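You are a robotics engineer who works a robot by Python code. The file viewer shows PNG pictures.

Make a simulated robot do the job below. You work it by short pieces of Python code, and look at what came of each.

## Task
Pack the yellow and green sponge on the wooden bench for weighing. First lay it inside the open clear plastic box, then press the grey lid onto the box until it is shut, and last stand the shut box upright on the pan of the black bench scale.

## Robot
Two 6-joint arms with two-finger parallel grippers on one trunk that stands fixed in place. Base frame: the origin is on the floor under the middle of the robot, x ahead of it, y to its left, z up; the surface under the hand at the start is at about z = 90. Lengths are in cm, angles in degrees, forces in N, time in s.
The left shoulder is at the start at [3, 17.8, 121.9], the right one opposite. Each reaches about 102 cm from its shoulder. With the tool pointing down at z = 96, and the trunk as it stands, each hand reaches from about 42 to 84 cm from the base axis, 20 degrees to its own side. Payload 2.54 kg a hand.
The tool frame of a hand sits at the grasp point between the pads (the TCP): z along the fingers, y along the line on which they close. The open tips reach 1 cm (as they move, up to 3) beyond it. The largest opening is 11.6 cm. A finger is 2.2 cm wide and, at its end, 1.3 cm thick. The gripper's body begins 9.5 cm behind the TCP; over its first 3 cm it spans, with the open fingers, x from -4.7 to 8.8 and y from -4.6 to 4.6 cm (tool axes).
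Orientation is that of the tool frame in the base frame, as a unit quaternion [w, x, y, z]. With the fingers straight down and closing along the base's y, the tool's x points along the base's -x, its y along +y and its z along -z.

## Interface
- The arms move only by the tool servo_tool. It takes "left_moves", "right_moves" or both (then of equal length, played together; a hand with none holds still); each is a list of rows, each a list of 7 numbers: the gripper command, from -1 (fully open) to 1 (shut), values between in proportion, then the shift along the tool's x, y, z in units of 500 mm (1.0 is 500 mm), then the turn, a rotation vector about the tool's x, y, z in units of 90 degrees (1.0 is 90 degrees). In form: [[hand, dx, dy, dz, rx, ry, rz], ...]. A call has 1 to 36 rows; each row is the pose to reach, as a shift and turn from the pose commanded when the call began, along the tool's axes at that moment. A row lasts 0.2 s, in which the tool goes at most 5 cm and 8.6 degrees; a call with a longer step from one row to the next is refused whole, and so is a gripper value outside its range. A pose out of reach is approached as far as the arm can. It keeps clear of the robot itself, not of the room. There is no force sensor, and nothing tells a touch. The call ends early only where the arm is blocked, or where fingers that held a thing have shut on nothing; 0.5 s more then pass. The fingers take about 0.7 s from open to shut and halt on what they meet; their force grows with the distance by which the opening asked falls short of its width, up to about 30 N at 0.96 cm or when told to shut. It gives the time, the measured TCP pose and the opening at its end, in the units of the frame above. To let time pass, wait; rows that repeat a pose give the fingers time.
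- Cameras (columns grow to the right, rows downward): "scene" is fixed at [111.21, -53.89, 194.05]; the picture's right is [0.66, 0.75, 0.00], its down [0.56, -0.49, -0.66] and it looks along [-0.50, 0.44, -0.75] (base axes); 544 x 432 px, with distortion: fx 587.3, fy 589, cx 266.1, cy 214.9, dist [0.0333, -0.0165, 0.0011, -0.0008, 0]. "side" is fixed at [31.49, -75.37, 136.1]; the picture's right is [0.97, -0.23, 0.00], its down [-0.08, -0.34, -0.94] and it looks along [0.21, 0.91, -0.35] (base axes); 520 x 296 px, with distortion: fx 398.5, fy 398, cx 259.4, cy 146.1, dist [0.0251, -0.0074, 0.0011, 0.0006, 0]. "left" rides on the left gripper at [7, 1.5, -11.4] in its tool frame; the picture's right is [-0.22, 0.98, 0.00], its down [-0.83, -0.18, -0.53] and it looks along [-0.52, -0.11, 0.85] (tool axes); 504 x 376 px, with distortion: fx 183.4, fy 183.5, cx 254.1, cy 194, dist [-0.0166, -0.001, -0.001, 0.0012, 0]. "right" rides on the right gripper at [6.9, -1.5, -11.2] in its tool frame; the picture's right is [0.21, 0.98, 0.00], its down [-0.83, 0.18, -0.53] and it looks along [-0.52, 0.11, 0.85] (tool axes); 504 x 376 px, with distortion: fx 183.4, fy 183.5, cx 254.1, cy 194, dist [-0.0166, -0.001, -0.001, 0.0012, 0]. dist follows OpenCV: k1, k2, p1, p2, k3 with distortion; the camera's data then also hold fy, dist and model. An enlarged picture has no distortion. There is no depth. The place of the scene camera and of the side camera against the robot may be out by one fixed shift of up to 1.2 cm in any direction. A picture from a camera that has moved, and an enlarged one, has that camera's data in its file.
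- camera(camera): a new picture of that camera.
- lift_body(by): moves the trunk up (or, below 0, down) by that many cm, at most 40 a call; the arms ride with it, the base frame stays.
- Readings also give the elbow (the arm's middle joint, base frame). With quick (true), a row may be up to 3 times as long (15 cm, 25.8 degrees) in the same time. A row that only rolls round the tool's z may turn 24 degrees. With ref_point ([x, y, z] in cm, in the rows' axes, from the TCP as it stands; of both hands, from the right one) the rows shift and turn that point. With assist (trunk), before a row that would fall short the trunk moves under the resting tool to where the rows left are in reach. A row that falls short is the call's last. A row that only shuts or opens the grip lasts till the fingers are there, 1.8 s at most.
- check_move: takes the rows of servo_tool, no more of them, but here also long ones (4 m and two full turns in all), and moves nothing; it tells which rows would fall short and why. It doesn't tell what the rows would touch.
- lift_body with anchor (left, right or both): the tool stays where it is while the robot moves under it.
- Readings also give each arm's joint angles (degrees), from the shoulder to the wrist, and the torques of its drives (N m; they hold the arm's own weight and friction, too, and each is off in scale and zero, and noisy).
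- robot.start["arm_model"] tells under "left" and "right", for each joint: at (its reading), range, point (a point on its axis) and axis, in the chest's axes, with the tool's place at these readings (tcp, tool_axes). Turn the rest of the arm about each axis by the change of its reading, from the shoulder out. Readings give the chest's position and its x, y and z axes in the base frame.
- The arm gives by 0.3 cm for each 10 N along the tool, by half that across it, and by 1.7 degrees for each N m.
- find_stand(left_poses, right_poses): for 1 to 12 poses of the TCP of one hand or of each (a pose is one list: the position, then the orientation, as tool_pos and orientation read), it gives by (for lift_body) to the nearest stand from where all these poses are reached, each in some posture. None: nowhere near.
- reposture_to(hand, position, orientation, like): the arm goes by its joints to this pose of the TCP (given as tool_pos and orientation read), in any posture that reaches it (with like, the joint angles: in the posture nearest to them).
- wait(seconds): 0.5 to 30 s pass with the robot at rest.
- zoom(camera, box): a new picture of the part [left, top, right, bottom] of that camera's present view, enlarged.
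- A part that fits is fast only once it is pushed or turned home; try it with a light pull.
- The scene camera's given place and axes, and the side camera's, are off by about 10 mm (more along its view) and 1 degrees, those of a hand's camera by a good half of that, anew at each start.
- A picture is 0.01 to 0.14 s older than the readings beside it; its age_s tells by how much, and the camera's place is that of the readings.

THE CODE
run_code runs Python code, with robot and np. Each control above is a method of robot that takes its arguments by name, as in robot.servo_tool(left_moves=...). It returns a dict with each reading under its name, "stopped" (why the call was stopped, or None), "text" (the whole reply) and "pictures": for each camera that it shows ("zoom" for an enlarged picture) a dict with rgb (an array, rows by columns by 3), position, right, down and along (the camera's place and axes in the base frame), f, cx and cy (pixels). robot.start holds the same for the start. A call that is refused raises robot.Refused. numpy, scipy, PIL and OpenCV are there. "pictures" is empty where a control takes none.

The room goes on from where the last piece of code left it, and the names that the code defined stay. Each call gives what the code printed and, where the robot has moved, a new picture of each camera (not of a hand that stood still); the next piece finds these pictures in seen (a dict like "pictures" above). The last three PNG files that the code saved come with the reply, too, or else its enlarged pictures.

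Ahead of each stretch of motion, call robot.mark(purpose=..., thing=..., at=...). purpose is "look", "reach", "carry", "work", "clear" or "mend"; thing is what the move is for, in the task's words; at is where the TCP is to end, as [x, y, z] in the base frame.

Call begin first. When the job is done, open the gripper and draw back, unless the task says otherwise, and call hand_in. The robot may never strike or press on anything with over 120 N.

Request:
begin()

```text
The code runs in /workdir/runs/start0.
time_s: 0.0
left_tool_pos: [42.74, 16.4, 123.11]
left_orientation: [0.0, -0.001, 1.0, 0.0]
left_grip_width: 11.58
left_joint angles: [-1.9, -2.8, 0.0, 106.5, 0.0, 89.9, 1.9]
left_joint torques: [-0.45, -10.24, 0.5, -12.02, 0.05, 0.1, -0.01]
left_elbow: [1.58, 17.74, 156.86]
right_tool_pos: [46.12, -23.96, 122.71]
right_orientation: [-0.001, 0.0, 1.0, 0.0]
right_grip_width: 11.58
right_joint angles: [8.3, 3.4, 0.0, 107.5, 0.0, 89.9, -8.3]
right_joint torques: [-0.14, -13.22, 0.37, -11.59, -0.28, 0.1, 0.27]
right_elbow: [5.27, -18.21, 157.03]
trunk travel left (down, up): [-26.7, 27.3]
chest position: [0.28, -0.09, 121.65]
chest axes: [[1.0, -0.0002, -0.002], [0.0002, 1.0, 0.0002], [0.002, -0.0002, 1.0]]
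at 0 s; pictures: scene, right, left, side
```

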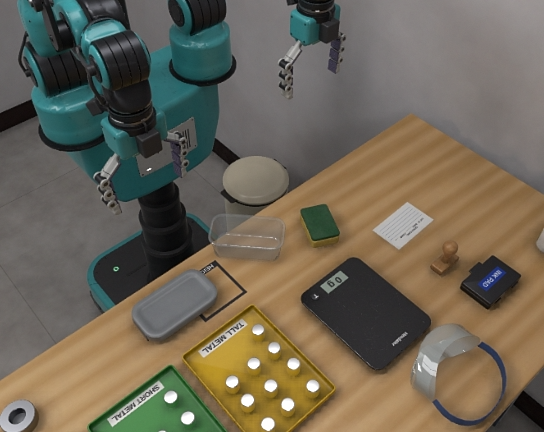

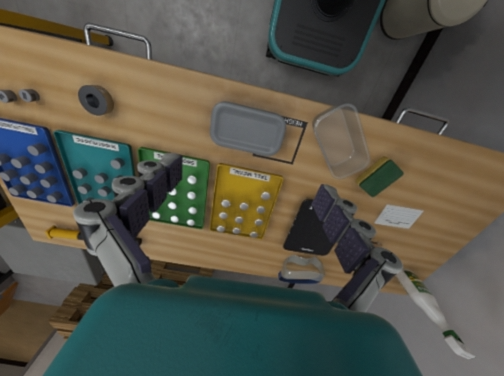

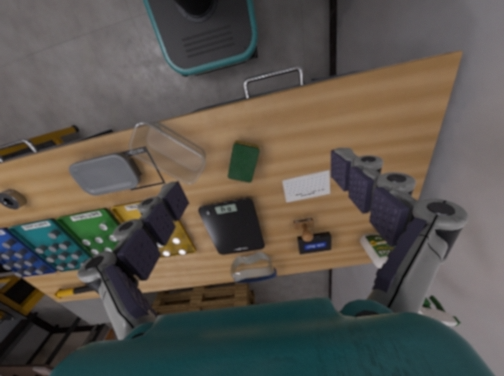

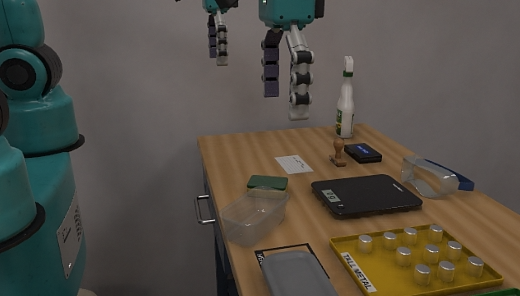

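```python
import numpy as np, cv2, json
from PIL import Image
S=robot.start
print(S.keys())
print(S['text'])
for k,v in S['pictures'].items():
    print(k,{a:b for a,b in v.items() if a!='rgb'})
print(S['arm_model'])
z1=robot.zoom(camera='scene',box=[190,180,350,290])
z2=robot.zoom(camera='scene',box=[115,245,265,355])
z3=robot.zoom(camera='side',box=[200,160,350,296])
for z in (z1,z2,z3):
    print({a:(b if a!='rgb' else b.shape) for a,b in z['pictures']['zoom'].items()})
```

```text
dict_keys(['stopped', 'text', 'time_s', 'left_tool_pos', 'left_orientation', 'left_grip_width', 'left_joint angles', 'left_joint torques', 'left_elbow', 'right_tool_pos', 'right_orientation', 'right_grip_width', 'right_joint angles', 'right_joint torques', 'right_elbow', 'trunk travel left (down, up)', 'chest position', 'chest axes', 'pictures', 'arm_model'])
time_s: 0.0
left_tool_pos: [42.74, 16.4, 123.11]
left_orientation: [0.0, -0.001, 1.0, 0.0]
left_grip_width: 11.58
left_joint angles: [-1.9, -2.8, 0.0, 106.5, 0.0, 89.9, 1.9]
left_joint torques: [-0.45, -10.24, 0.5, -12.02, 0.05, 0.1, -0.01]
left_elbow: [1.58, 17.74, 156.86]
right_tool_pos: [46.12, -23.96, 122.71]
right_orientation: [-0.001, 0.0, 1.0, 0.0]
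right_grip_width: 11.58
right_joint angles: [8.3, 3.4, 0.0, 107.5, 0.0, 89.9, -8.3]
right_joint torques: [-0.14, -13.22, 0.37, -11.59, -0.28, 0.1, 0.27]
right_elbow: [5.27, -18.21, 157.03]
trunk travel left (down, up): [-26.7, 27.3]
chest position: [0.28, -0.09, 121.65]
chest axes: [[1.0, -0.0002, -0.002], [0.0002, 1.0, 0.0002], [0.002, -0.0002, 1.0]]
scene {'position': array([111.21, -53.89, 194.05]), 'right': array([0.6587, 0.7524, 0.    ]), 'down': array([ 0.5644, -0.4942, -0.6613]), 'along': array([-0.4975,  0.4356, -0.7501]), 'f': 587.3, 'cx': 266.1, 'cy': 214.9, 'fy': 589.0, 'dist': array([ 0.0333, -0.0165,  0.0011, -0.0008,  0.    ]), 'model': 'radial', 'age_s': 0.039}
right {'position': array([ 38.98, -25.61, 133.86]), 'right': array([-2.132e-01,  9.770e-01,  4.000e-04]), 'down': array([0.8272, 0.1803, 0.5321]), 'along': array([ 0.5198,  0.1138, -0.8467]), 'f': 183.4, 'cx': 254.1, 'cy': 194.0, 'fy': 183.5, 'dist': array([-0.0166, -0.001 , -0.001 ,  0.0012,  0.    ]), 'model': 'radial', 'age_s': 0.043}
left {'position': array([ 35.81,  18.19, 134.64]), 'right': array([2.141e-01, 9.768e-01, 3.000e-04]), 'down': array([ 0.8261, -0.1811,  0.5337]), 'along': array([ 0.5213, -0.1141, -0.8457]), 'f': 183.4, 'cx': 254.1, 'cy': 194.0, 'fy': 183.5, 'dist': array([-0.0166, -0.001 , -0.001 ,  0.0012,  0.    ]), 'model': 'radial', 'age_s': 0.033}
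side {'position': array([ 31.49, -75.37, 136.1 ]), 'right': array([ 0.9738, -0.2275,  0.    ]), 'down': array([-0.0797, -0.3411, -0.9366]), 'along': array([ 0.2131,  0.9121, -0.3503]), 'f': 398.5, 'cx': 259.4, 'cy': 146.1, 'fy': 398.0, 'dist': array([ 0.0251, -0.0074,  0.0011,  0.0006,  0.    ]), 'model': 'radial', 'age_s': 0.021}
{'left': {'at': [-1.92, -2.8, 0.0, 106.53, 0.0, 89.93, 1.9], 'range': [[-129.0, 129.0], [-52.0, 84.0], [0.0, 0.0], [28.0, 167.0], [-164.0, 164.0], [-115.0, 115.0], [-172.0, 172.0]], 'point': [[2.78, 17.83, -16.24], [2.75, 17.83, 0.13], [2.21, 17.85, 10.73], [0.95, 17.9, 35.45], [32.24, 16.85, 26.22], [42.24, 16.51, 26.24], [42.26, 16.51, 19.74]], 'axis': [[-0.002, 0.0002, 1.0], [0.0, 0.0, 0.0], [0.0, 0.0, 0.0], [0.0, 0.0, 0.0], [-0.9994, 0.0335, -0.002], [0.0335, 0.9994, -0.0001], [-0.0032, 0.0002, 1.0]], 'slides': [False, False, False, False, False, False, False], 'tcp': [42.32, 16.51, 1.75], 'tool_axes': [[-1.0, 0.0003, -0.0032], [0.0003, 1.0, -0.0002], [0.0032, -0.0002, -1.0]]}, 'right': {'at': [8.29, 3.4, 0.0, 107.51, 0.01, 89.94, -8.27], 'range': [[-129.0, 129.0], [-52.0, 84.0], [0.0, 0.0], [28.0, 167.0], [-164.0, 164.0], [-115.0, 115.0], [-172.0, 172.0]], 'point': [[2.78, -17.8, -16.23], [2.75, -17.79, 0.14], [3.35, -17.88, 10.73], [4.75, -18.09, 35.44], [35.58, -22.58, 25.69], [45.47, -24.02, 25.71], [45.49, -24.02, 19.21]], 'axis': [[0.002, -0.0002, -1.0], [0.0, 0.0, 0.0], [0.0, 0.0, 0.0], [0.0, 0.0, 0.0], [0.9896, -0.1441, 0.002], [0.1441, 0.9896, 0.0002], [0.0032, -0.0002, -1.0]], 'slides': [False, False, False, False, False, False, False], 'tcp': [45.55, -24.02, 1.21], 'tool_axes': [[-1.0, 0.0002, -0.0032], [0.0002, 1.0, -0.0002], [0.0032, -0.0002, -1.0]]}}
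{'position': array([111.21, -53.89, 194.05]), 'right': array([0.6587, 0.7524, 0.    ]), 'down': array([ 0.5644, -0.4942, -0.6613]), 'along': array([-0.4975,  0.4356, -0.7501]), 'f': 1998.5, 'cx': 258.5, 'cy': 149.5, 'age_s': 0.039, 'rgb': (435, 544, 3)}
{'position': array([111.21, -53.89, 194.05]), 'right': array([0.6587, 0.7524, 0.    ]), 'down': array([ 0.5644, -0.4942, -0.6613]), 'along': array([-0.4975,  0.4356, -0.7501]), 'f': 2136.1, 'cx': 547.7, 'cy': -90.3, 'age_s': 0.039, 'rgb': (435, 544, 3)}
{'position': array([ 31.49, -75.37, 136.1 ]), 'right': array([ 0.9738, -0.2275,  0.    ]), 'down': array([-0.0797, -0.3411, -0.9366]), 'along': array([ 0.2131,  0.9121, -0.3503]), 'f': 868.4, 'cx': 226.0, 'cy': -30.3, 'age_s': 0.021, 'rgb': (295, 520, 3)}
at 0 s; pictures: 002_zoom.png, 003_zoom.png, 004_zoom.png
```

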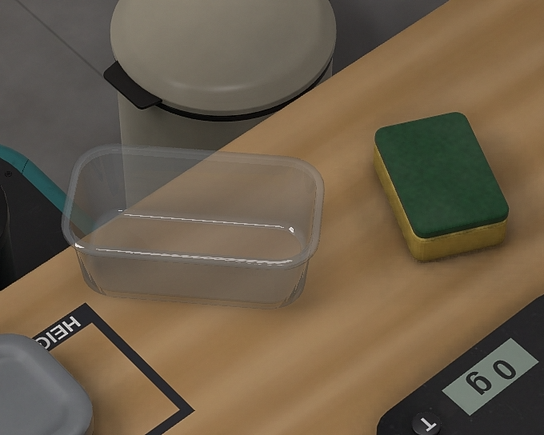

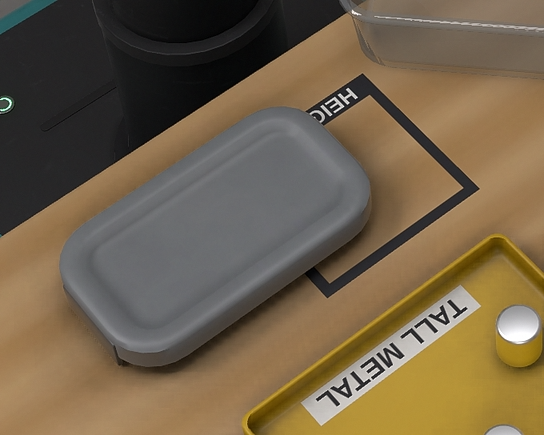

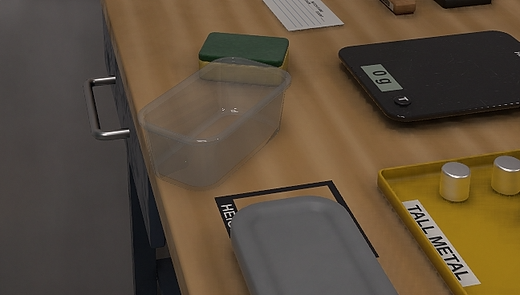

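```python
def Z(cam,box,name=None,up=2):
    z=robot.zoom(camera=cam,box=box)['pictures']['zoom']
    if name:
        im=Image.fromarray(z['rgb']); im=im.resize((im.width*up,im.height*up),Image.BICUBIC); im.save(name)
    return z
zs_box=Z('scene',[200,200,295,275],'a.png')
zl_box=Z('left',[120,105,220,195],'b.png')
zr_box=Z('right',[290,95,410,195],'c.png')
for z in (zs_box,zl_box,zr_box): print({a:(b if a!='rgb' else b.shape) for a,b in z.items()})
```

```text
{'position': array([111.21, -53.89, 194.05]), 'right': array([0.6587, 0.7524, 0.    ]), 'down': array([ 0.5644, -0.4942, -0.6613]), 'along': array([-0.4975,  0.4356, -0.7501]), 'f': 3364.1, 'cx': 378.1, 'cy': 88.5, 'age_s': 0.039, 'rgb': (435, 544, 3)}
{'position': array([ 35.81,  18.19, 134.64]), 'right': array([2.141e-01, 9.768e-01, 3.000e-04]), 'down': array([ 0.8261, -0.1811,  0.5337]), 'along': array([ 0.5213, -0.1141, -0.8457]), 'f': 757.3, 'cx': 603.7, 'cy': 371.9, 'age_s': 0.033, 'rgb': (376, 504, 3)}
{'position': array([ 38.98, -25.61, 133.86]), 'right': array([-2.132e-01,  9.770e-01,  4.000e-04]), 'down': array([0.8272, 0.1803, 0.5321]), 'along': array([ 0.5198,  0.1138, -0.8467]), 'f': 680.7, 'cx': -108.2, 'cy': 372.0, 'age_s': 0.043, 'rgb': (376, 504, 3)}
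at 0 s; pictures: a.png, b.png, c.png
```

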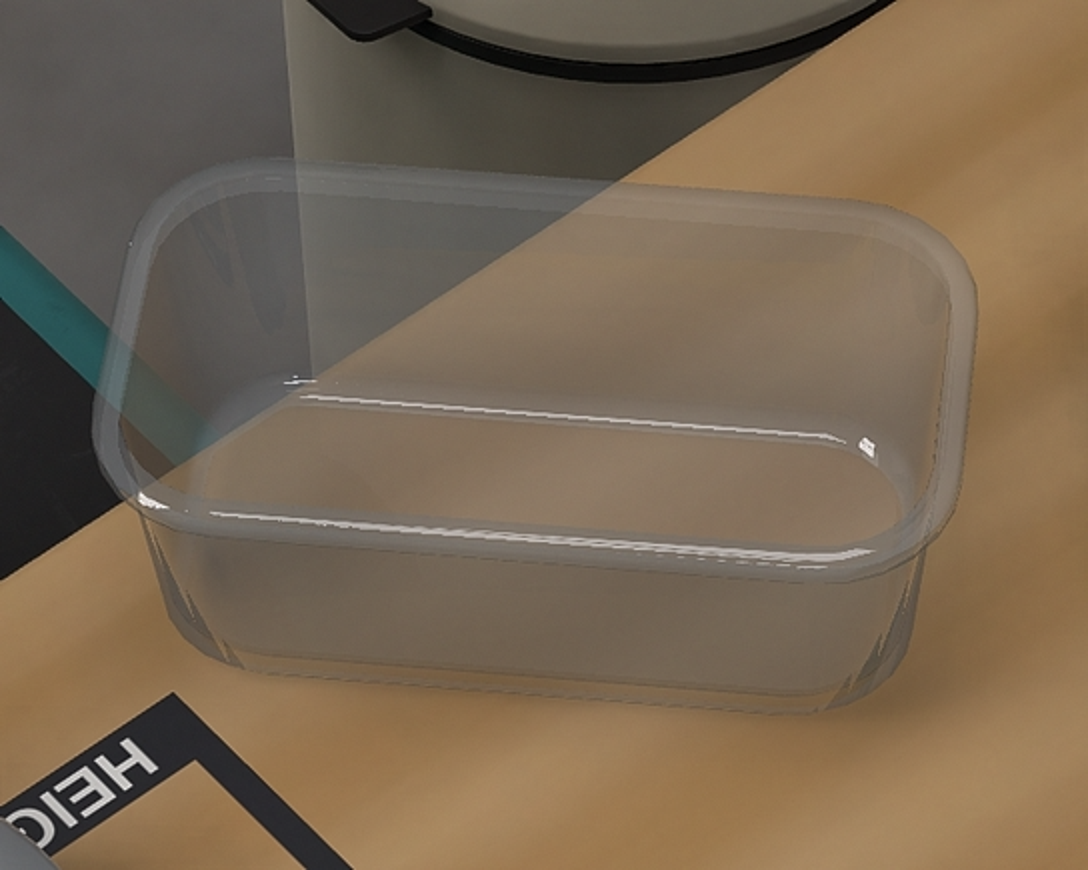

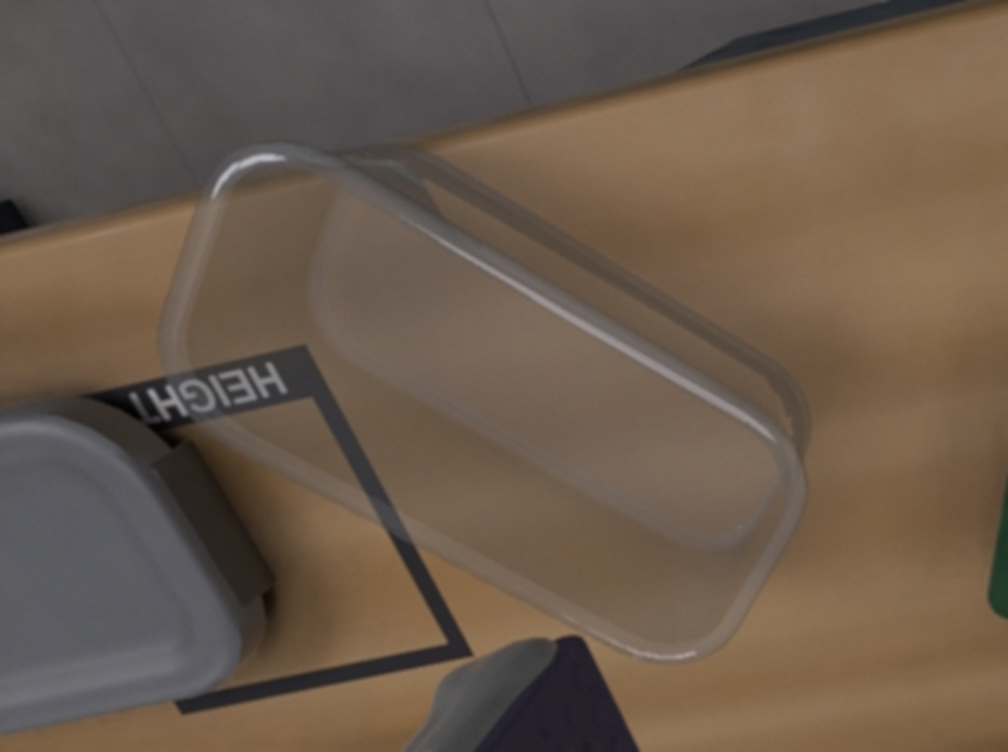

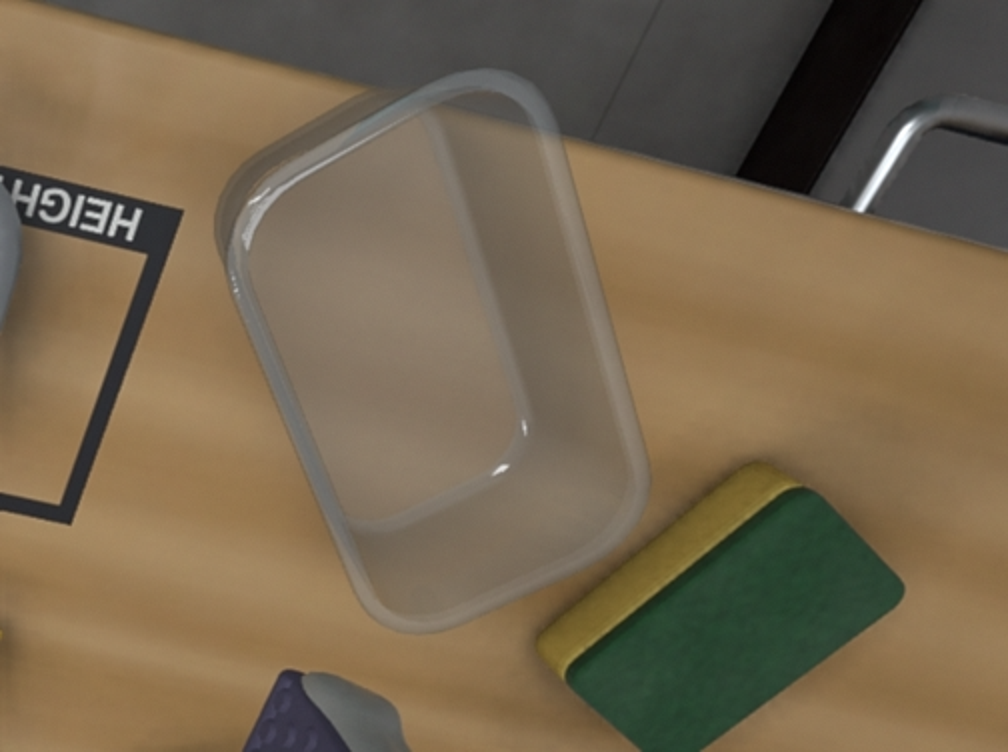

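```python
zs_lid=Z('scene',[125,255,230,345],'a.png')
zl_lid=Z('left',[60,135,170,210],'b.png')
zr_lid=Z('right',[200,90,315,175],'c.png')
for z in (zs_lid,zl_lid,zr_lid): print({a:(b if a!='rgb' else b.shape) for a,b in z.items()})
```

```text
{'position': array([111.21, -53.89, 194.05]), 'right': array([0.6587, 0.7524, 0.    ]), 'down': array([ 0.5644, -0.4942, -0.6613]), 'along': array([-0.4975,  0.4356, -0.7501]), 'f': 2855.9, 'cx': 701.5, 'cy': -194.0, 'age_s': 0.039, 'rgb': (435, 544, 3)}
{'position': array([ 35.81,  18.19, 134.64]), 'right': array([2.141e-01, 9.768e-01, 3.000e-04]), 'down': array([ 0.8261, -0.1811,  0.5337]), 'along': array([ 0.5213, -0.1141, -0.8457]), 'f': 805.4, 'cx': 875.3, 'cy': 284.0, 'age_s': 0.033, 'rgb': (376, 504, 3)}
{'position': array([ 38.98, -25.61, 133.86]), 'right': array([-2.132e-01,  9.770e-01,  4.000e-04]), 'down': array([0.8272, 0.1803, 0.5321]), 'along': array([ 0.5198,  0.1138, -0.8467]), 'f': 799.1, 'cx': 237.5, 'cy': 457.2, 'age_s': 0.043, 'rgb': (376, 504, 3)}
at 0 s; pictures: a.png, b.png, c.png
```

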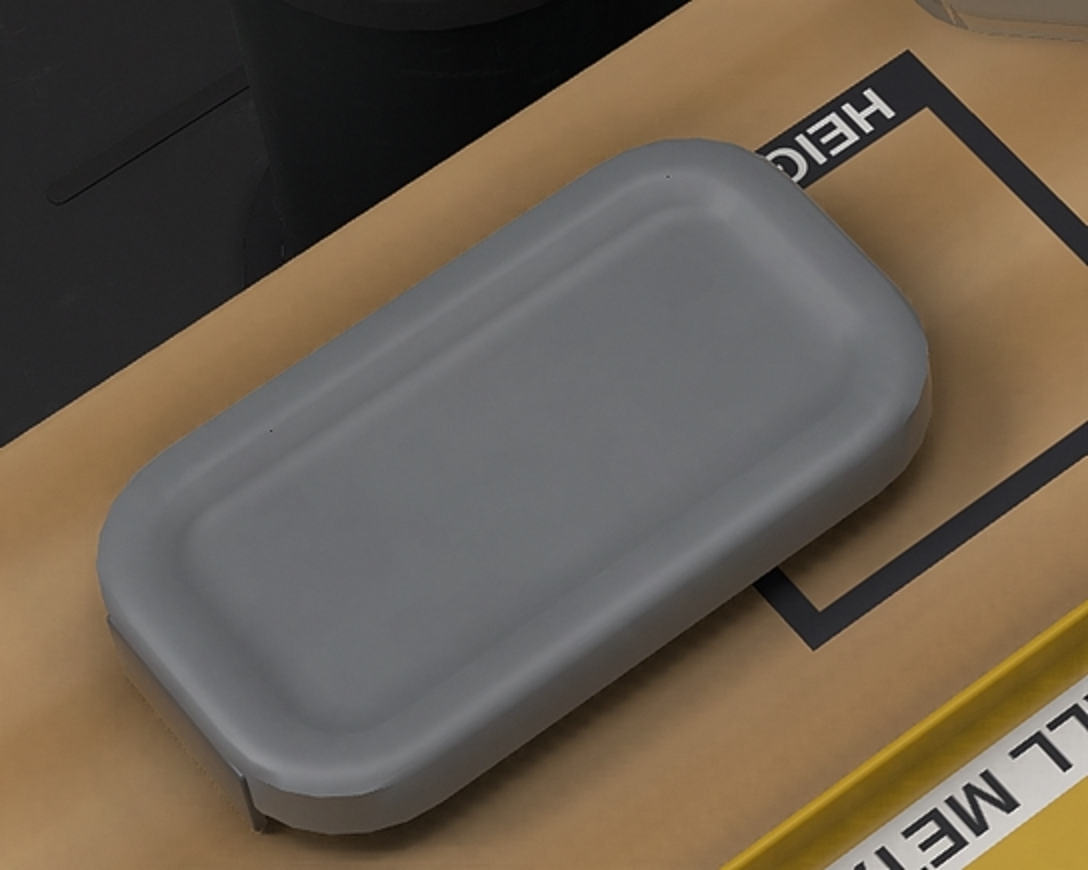

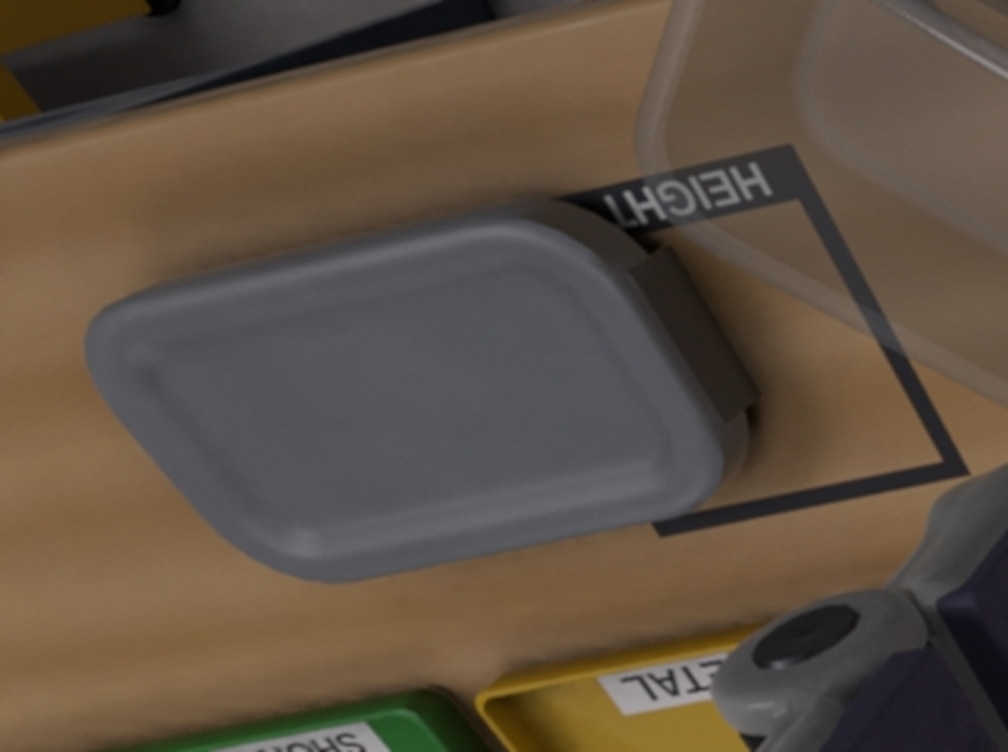

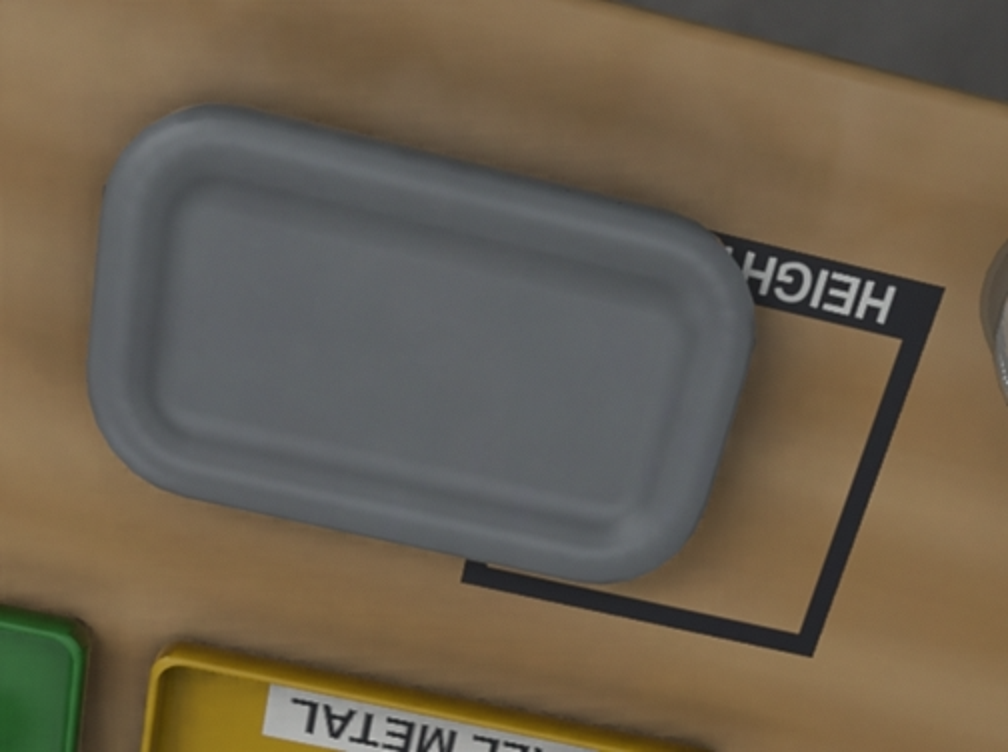

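```python
zd_lid=Z('side',[245,235,345,296],'a.png')
zd_box=Z('side',[205,170,325,250],'b.png')
zs_sc=Z('scene',[290,245,445,380],'c.png')
for z in (zd_lid,zd_box,zs_sc): print({a:(b if a!='rgb' else b.shape) for a,b in z.items()})
```

```text
{'position': array([ 31.49, -75.37, 136.1 ]), 'right': array([ 0.9738, -0.2275,  0.    ]), 'down': array([-0.0797, -0.3411, -0.9366]), 'along': array([ 0.2131,  0.9121, -0.3503]), 'f': 1939.8, 'cx': 87.3, 'cy': -431.9, 'age_s': 0.021, 'rgb': (295, 520, 3)}
{'position': array([ 31.49, -75.37, 136.1 ]), 'right': array([ 0.9738, -0.2275,  0.    ]), 'down': array([-0.0797, -0.3411, -0.9366]), 'along': array([ 0.2131,  0.9121, -0.3503]), 'f': 1472.3, 'cx': 239.3, 'cy': -88.2, 'age_s': 0.021, 'rgb': (295, 520, 3)}
{'position': array([111.21, -53.89, 194.05]), 'right': array([0.6587, 0.7524, 0.    ]), 'down': array([ 0.5644, -0.4942, -0.6613]), 'along': array([-0.4975,  0.4356, -0.7501]), 'f': 1905.7, 'cx': -56.4, 'cy': -97.1, 'age_s': 0.039, 'rgb': (435, 544, 3)}
at 0 s; pictures: a.png, b.png, c.png
```

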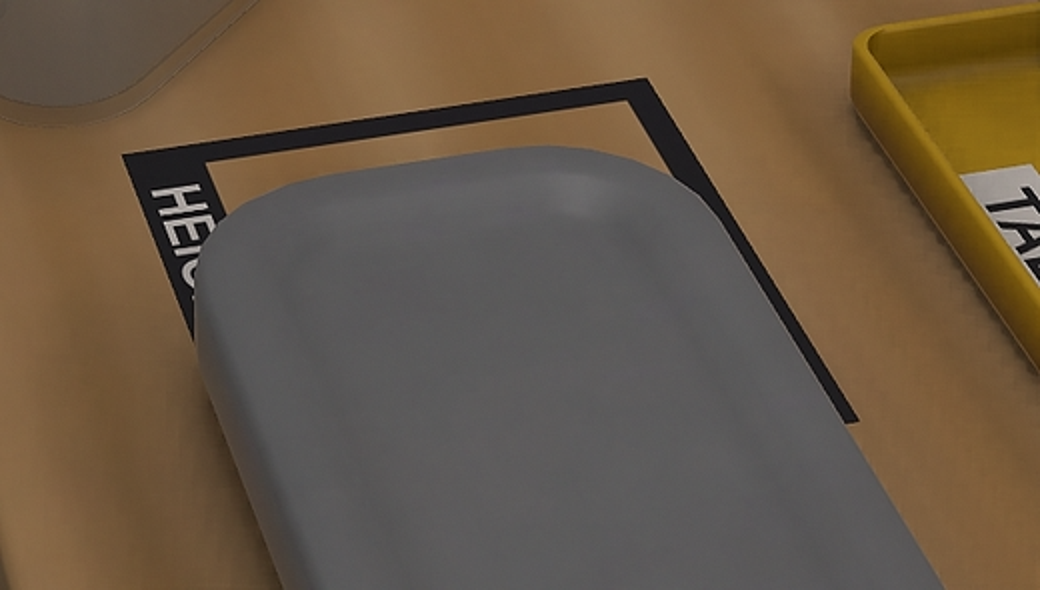

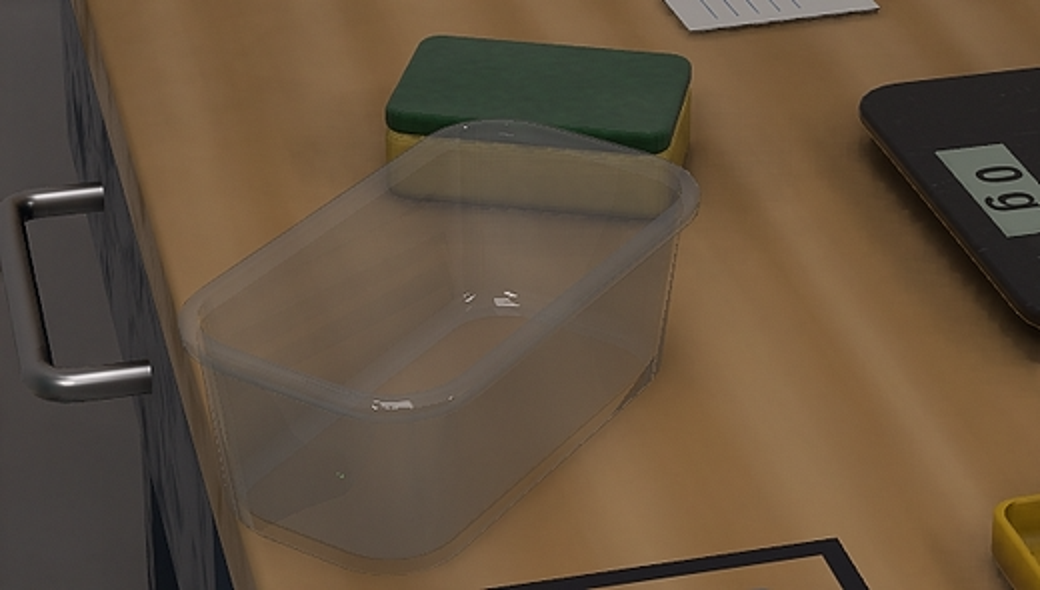

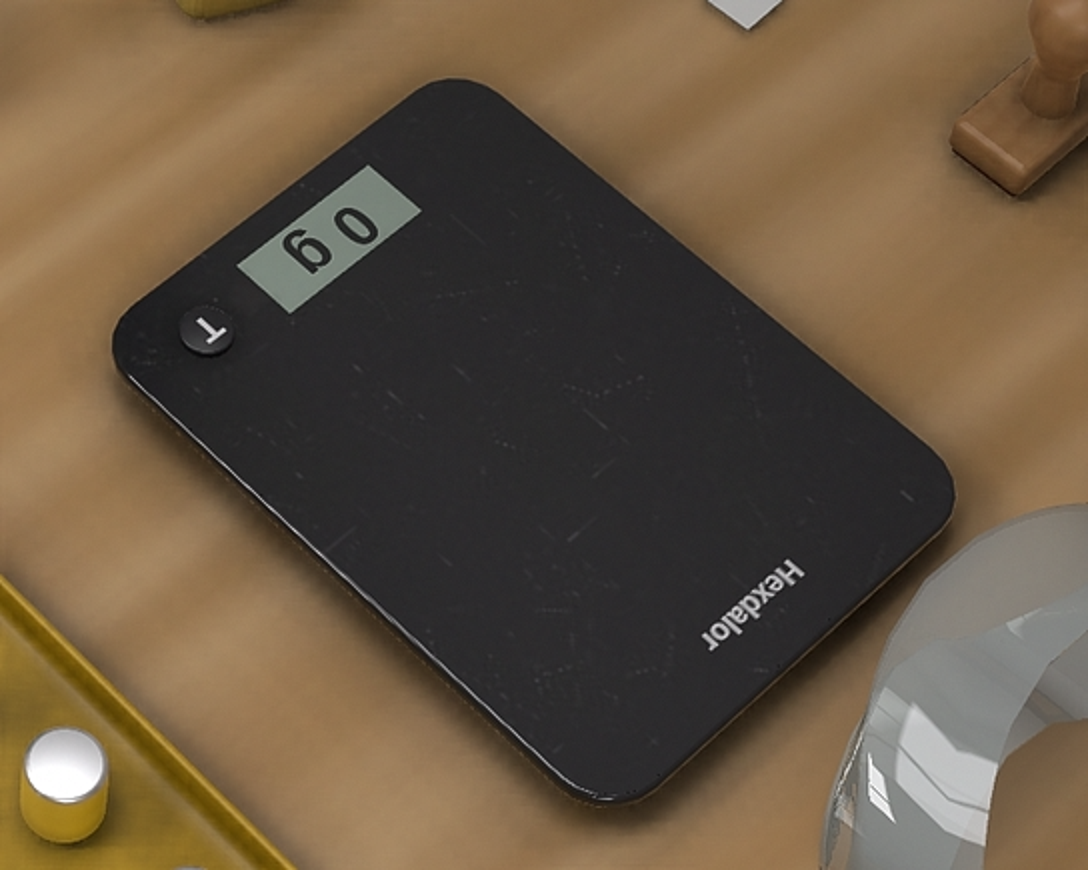

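```python
zs_p=Z('scene',[290,185,445,305],'a.png')
zl_p=Z('left',[195,130,345,240],'b.png')
zr_p=Z('right',[300,145,435,240],'c.png')
```

```text
at 0 s; pictures: a.png, b.png, c.png
```

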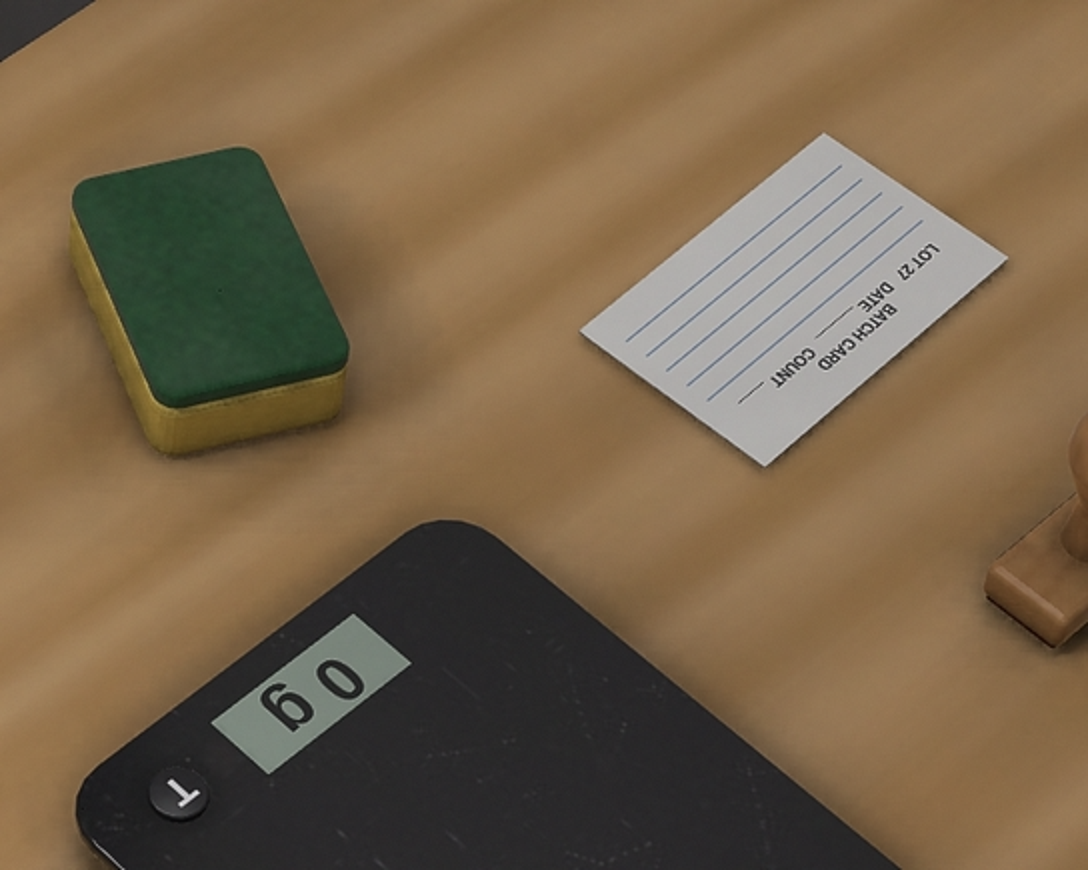

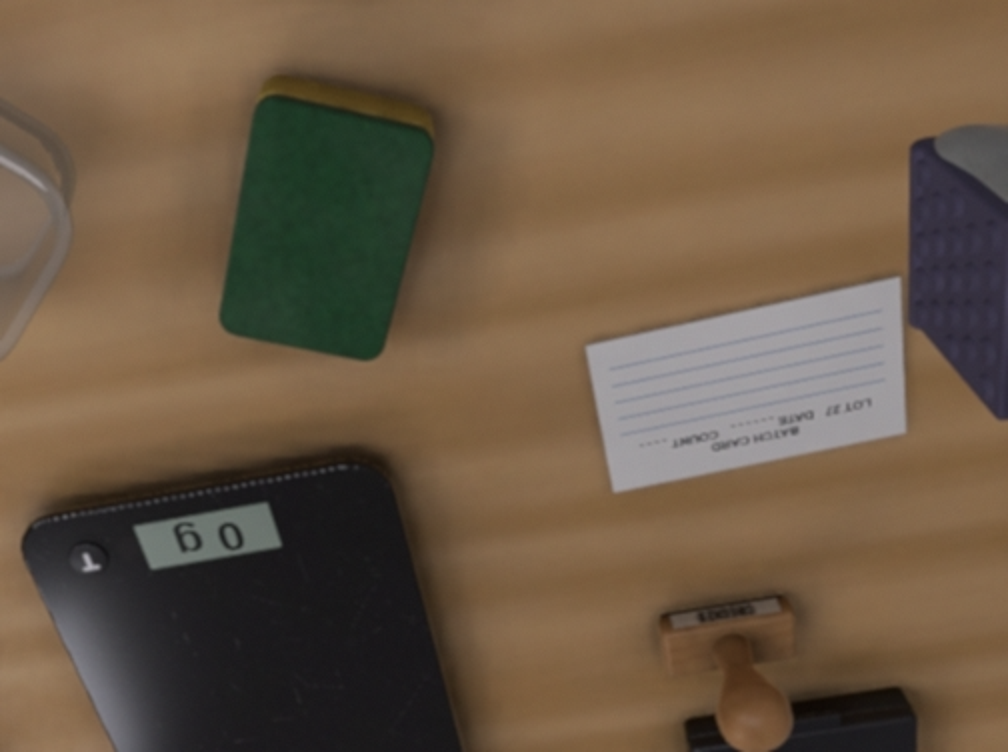

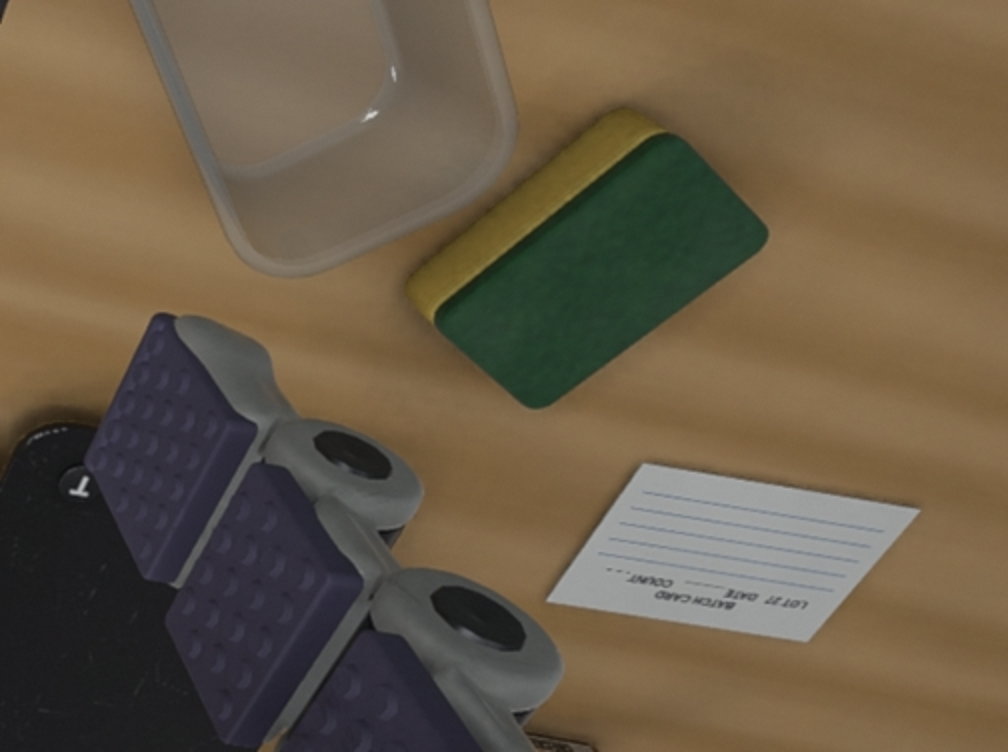

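```python
zd_p=Z('side',[235,140,375,220],'a.png')
zd_y=Z('side',[320,215,520,296],'b.png')
zr_y=Z('right',[130,135,290,245],'c.png')
```

```text
at 0 s; pictures: a.png, b.png, c.png
```

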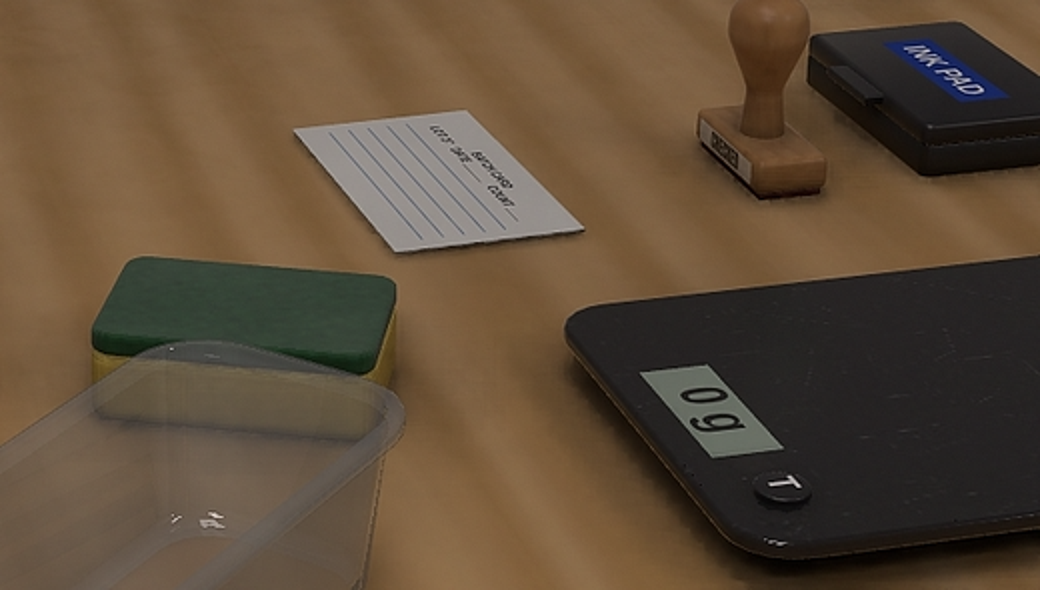

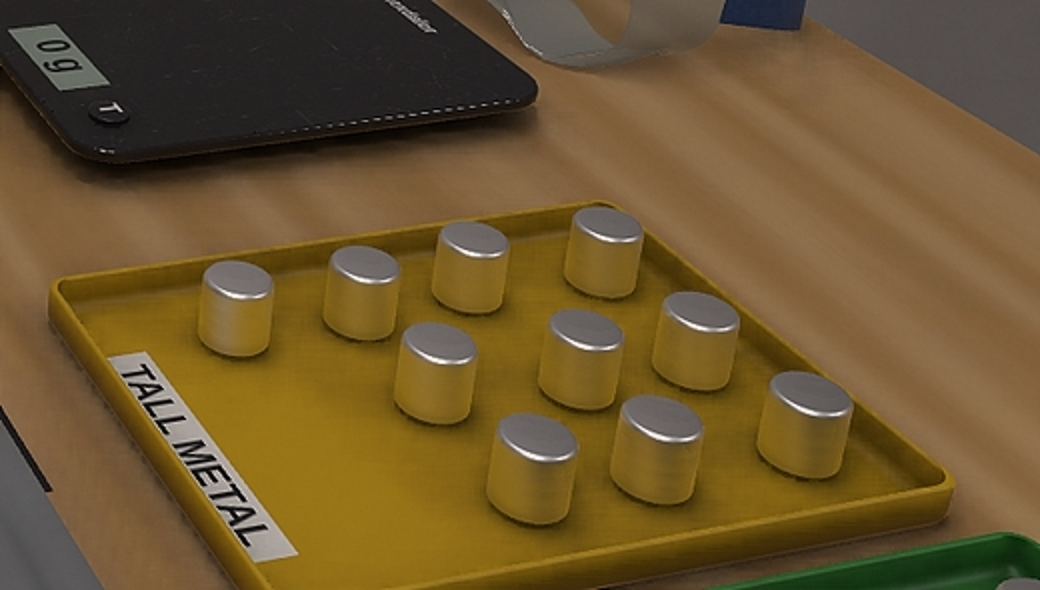

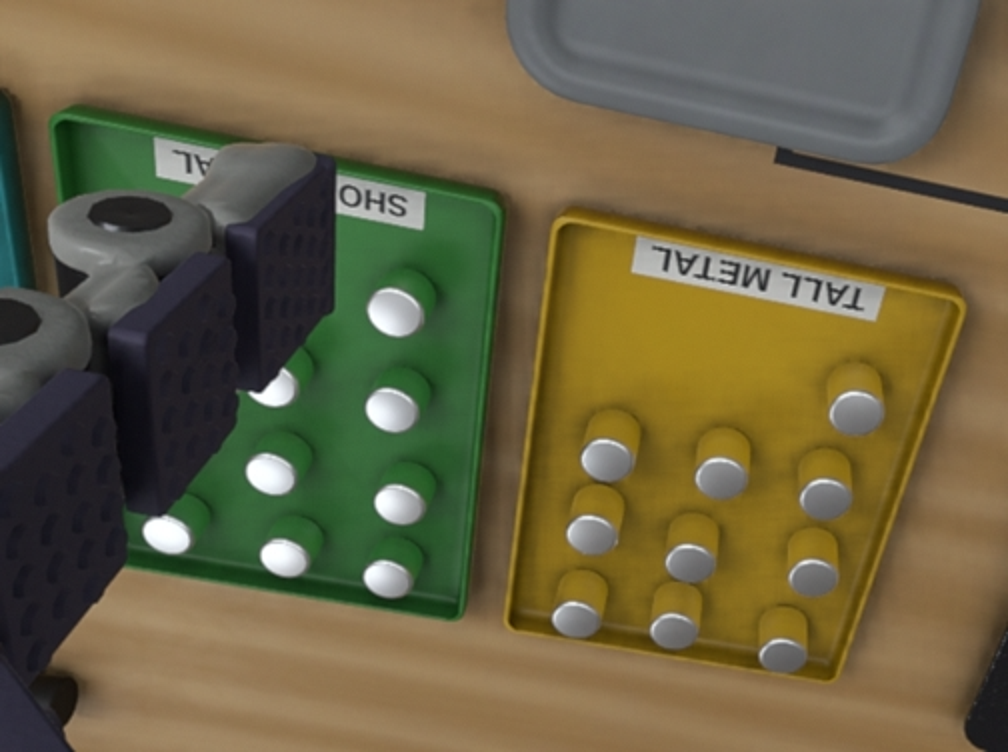

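```python
zs_y=Z('scene',[85,290,345,432],'a.png')
zd_f=Z('side',[180,0,340,130],'b.png')
zs_f=Z('scene',[255,0,375,110],'c.png')
```

```text
at 0 s; pictures: a.png, b.png, c.png
```

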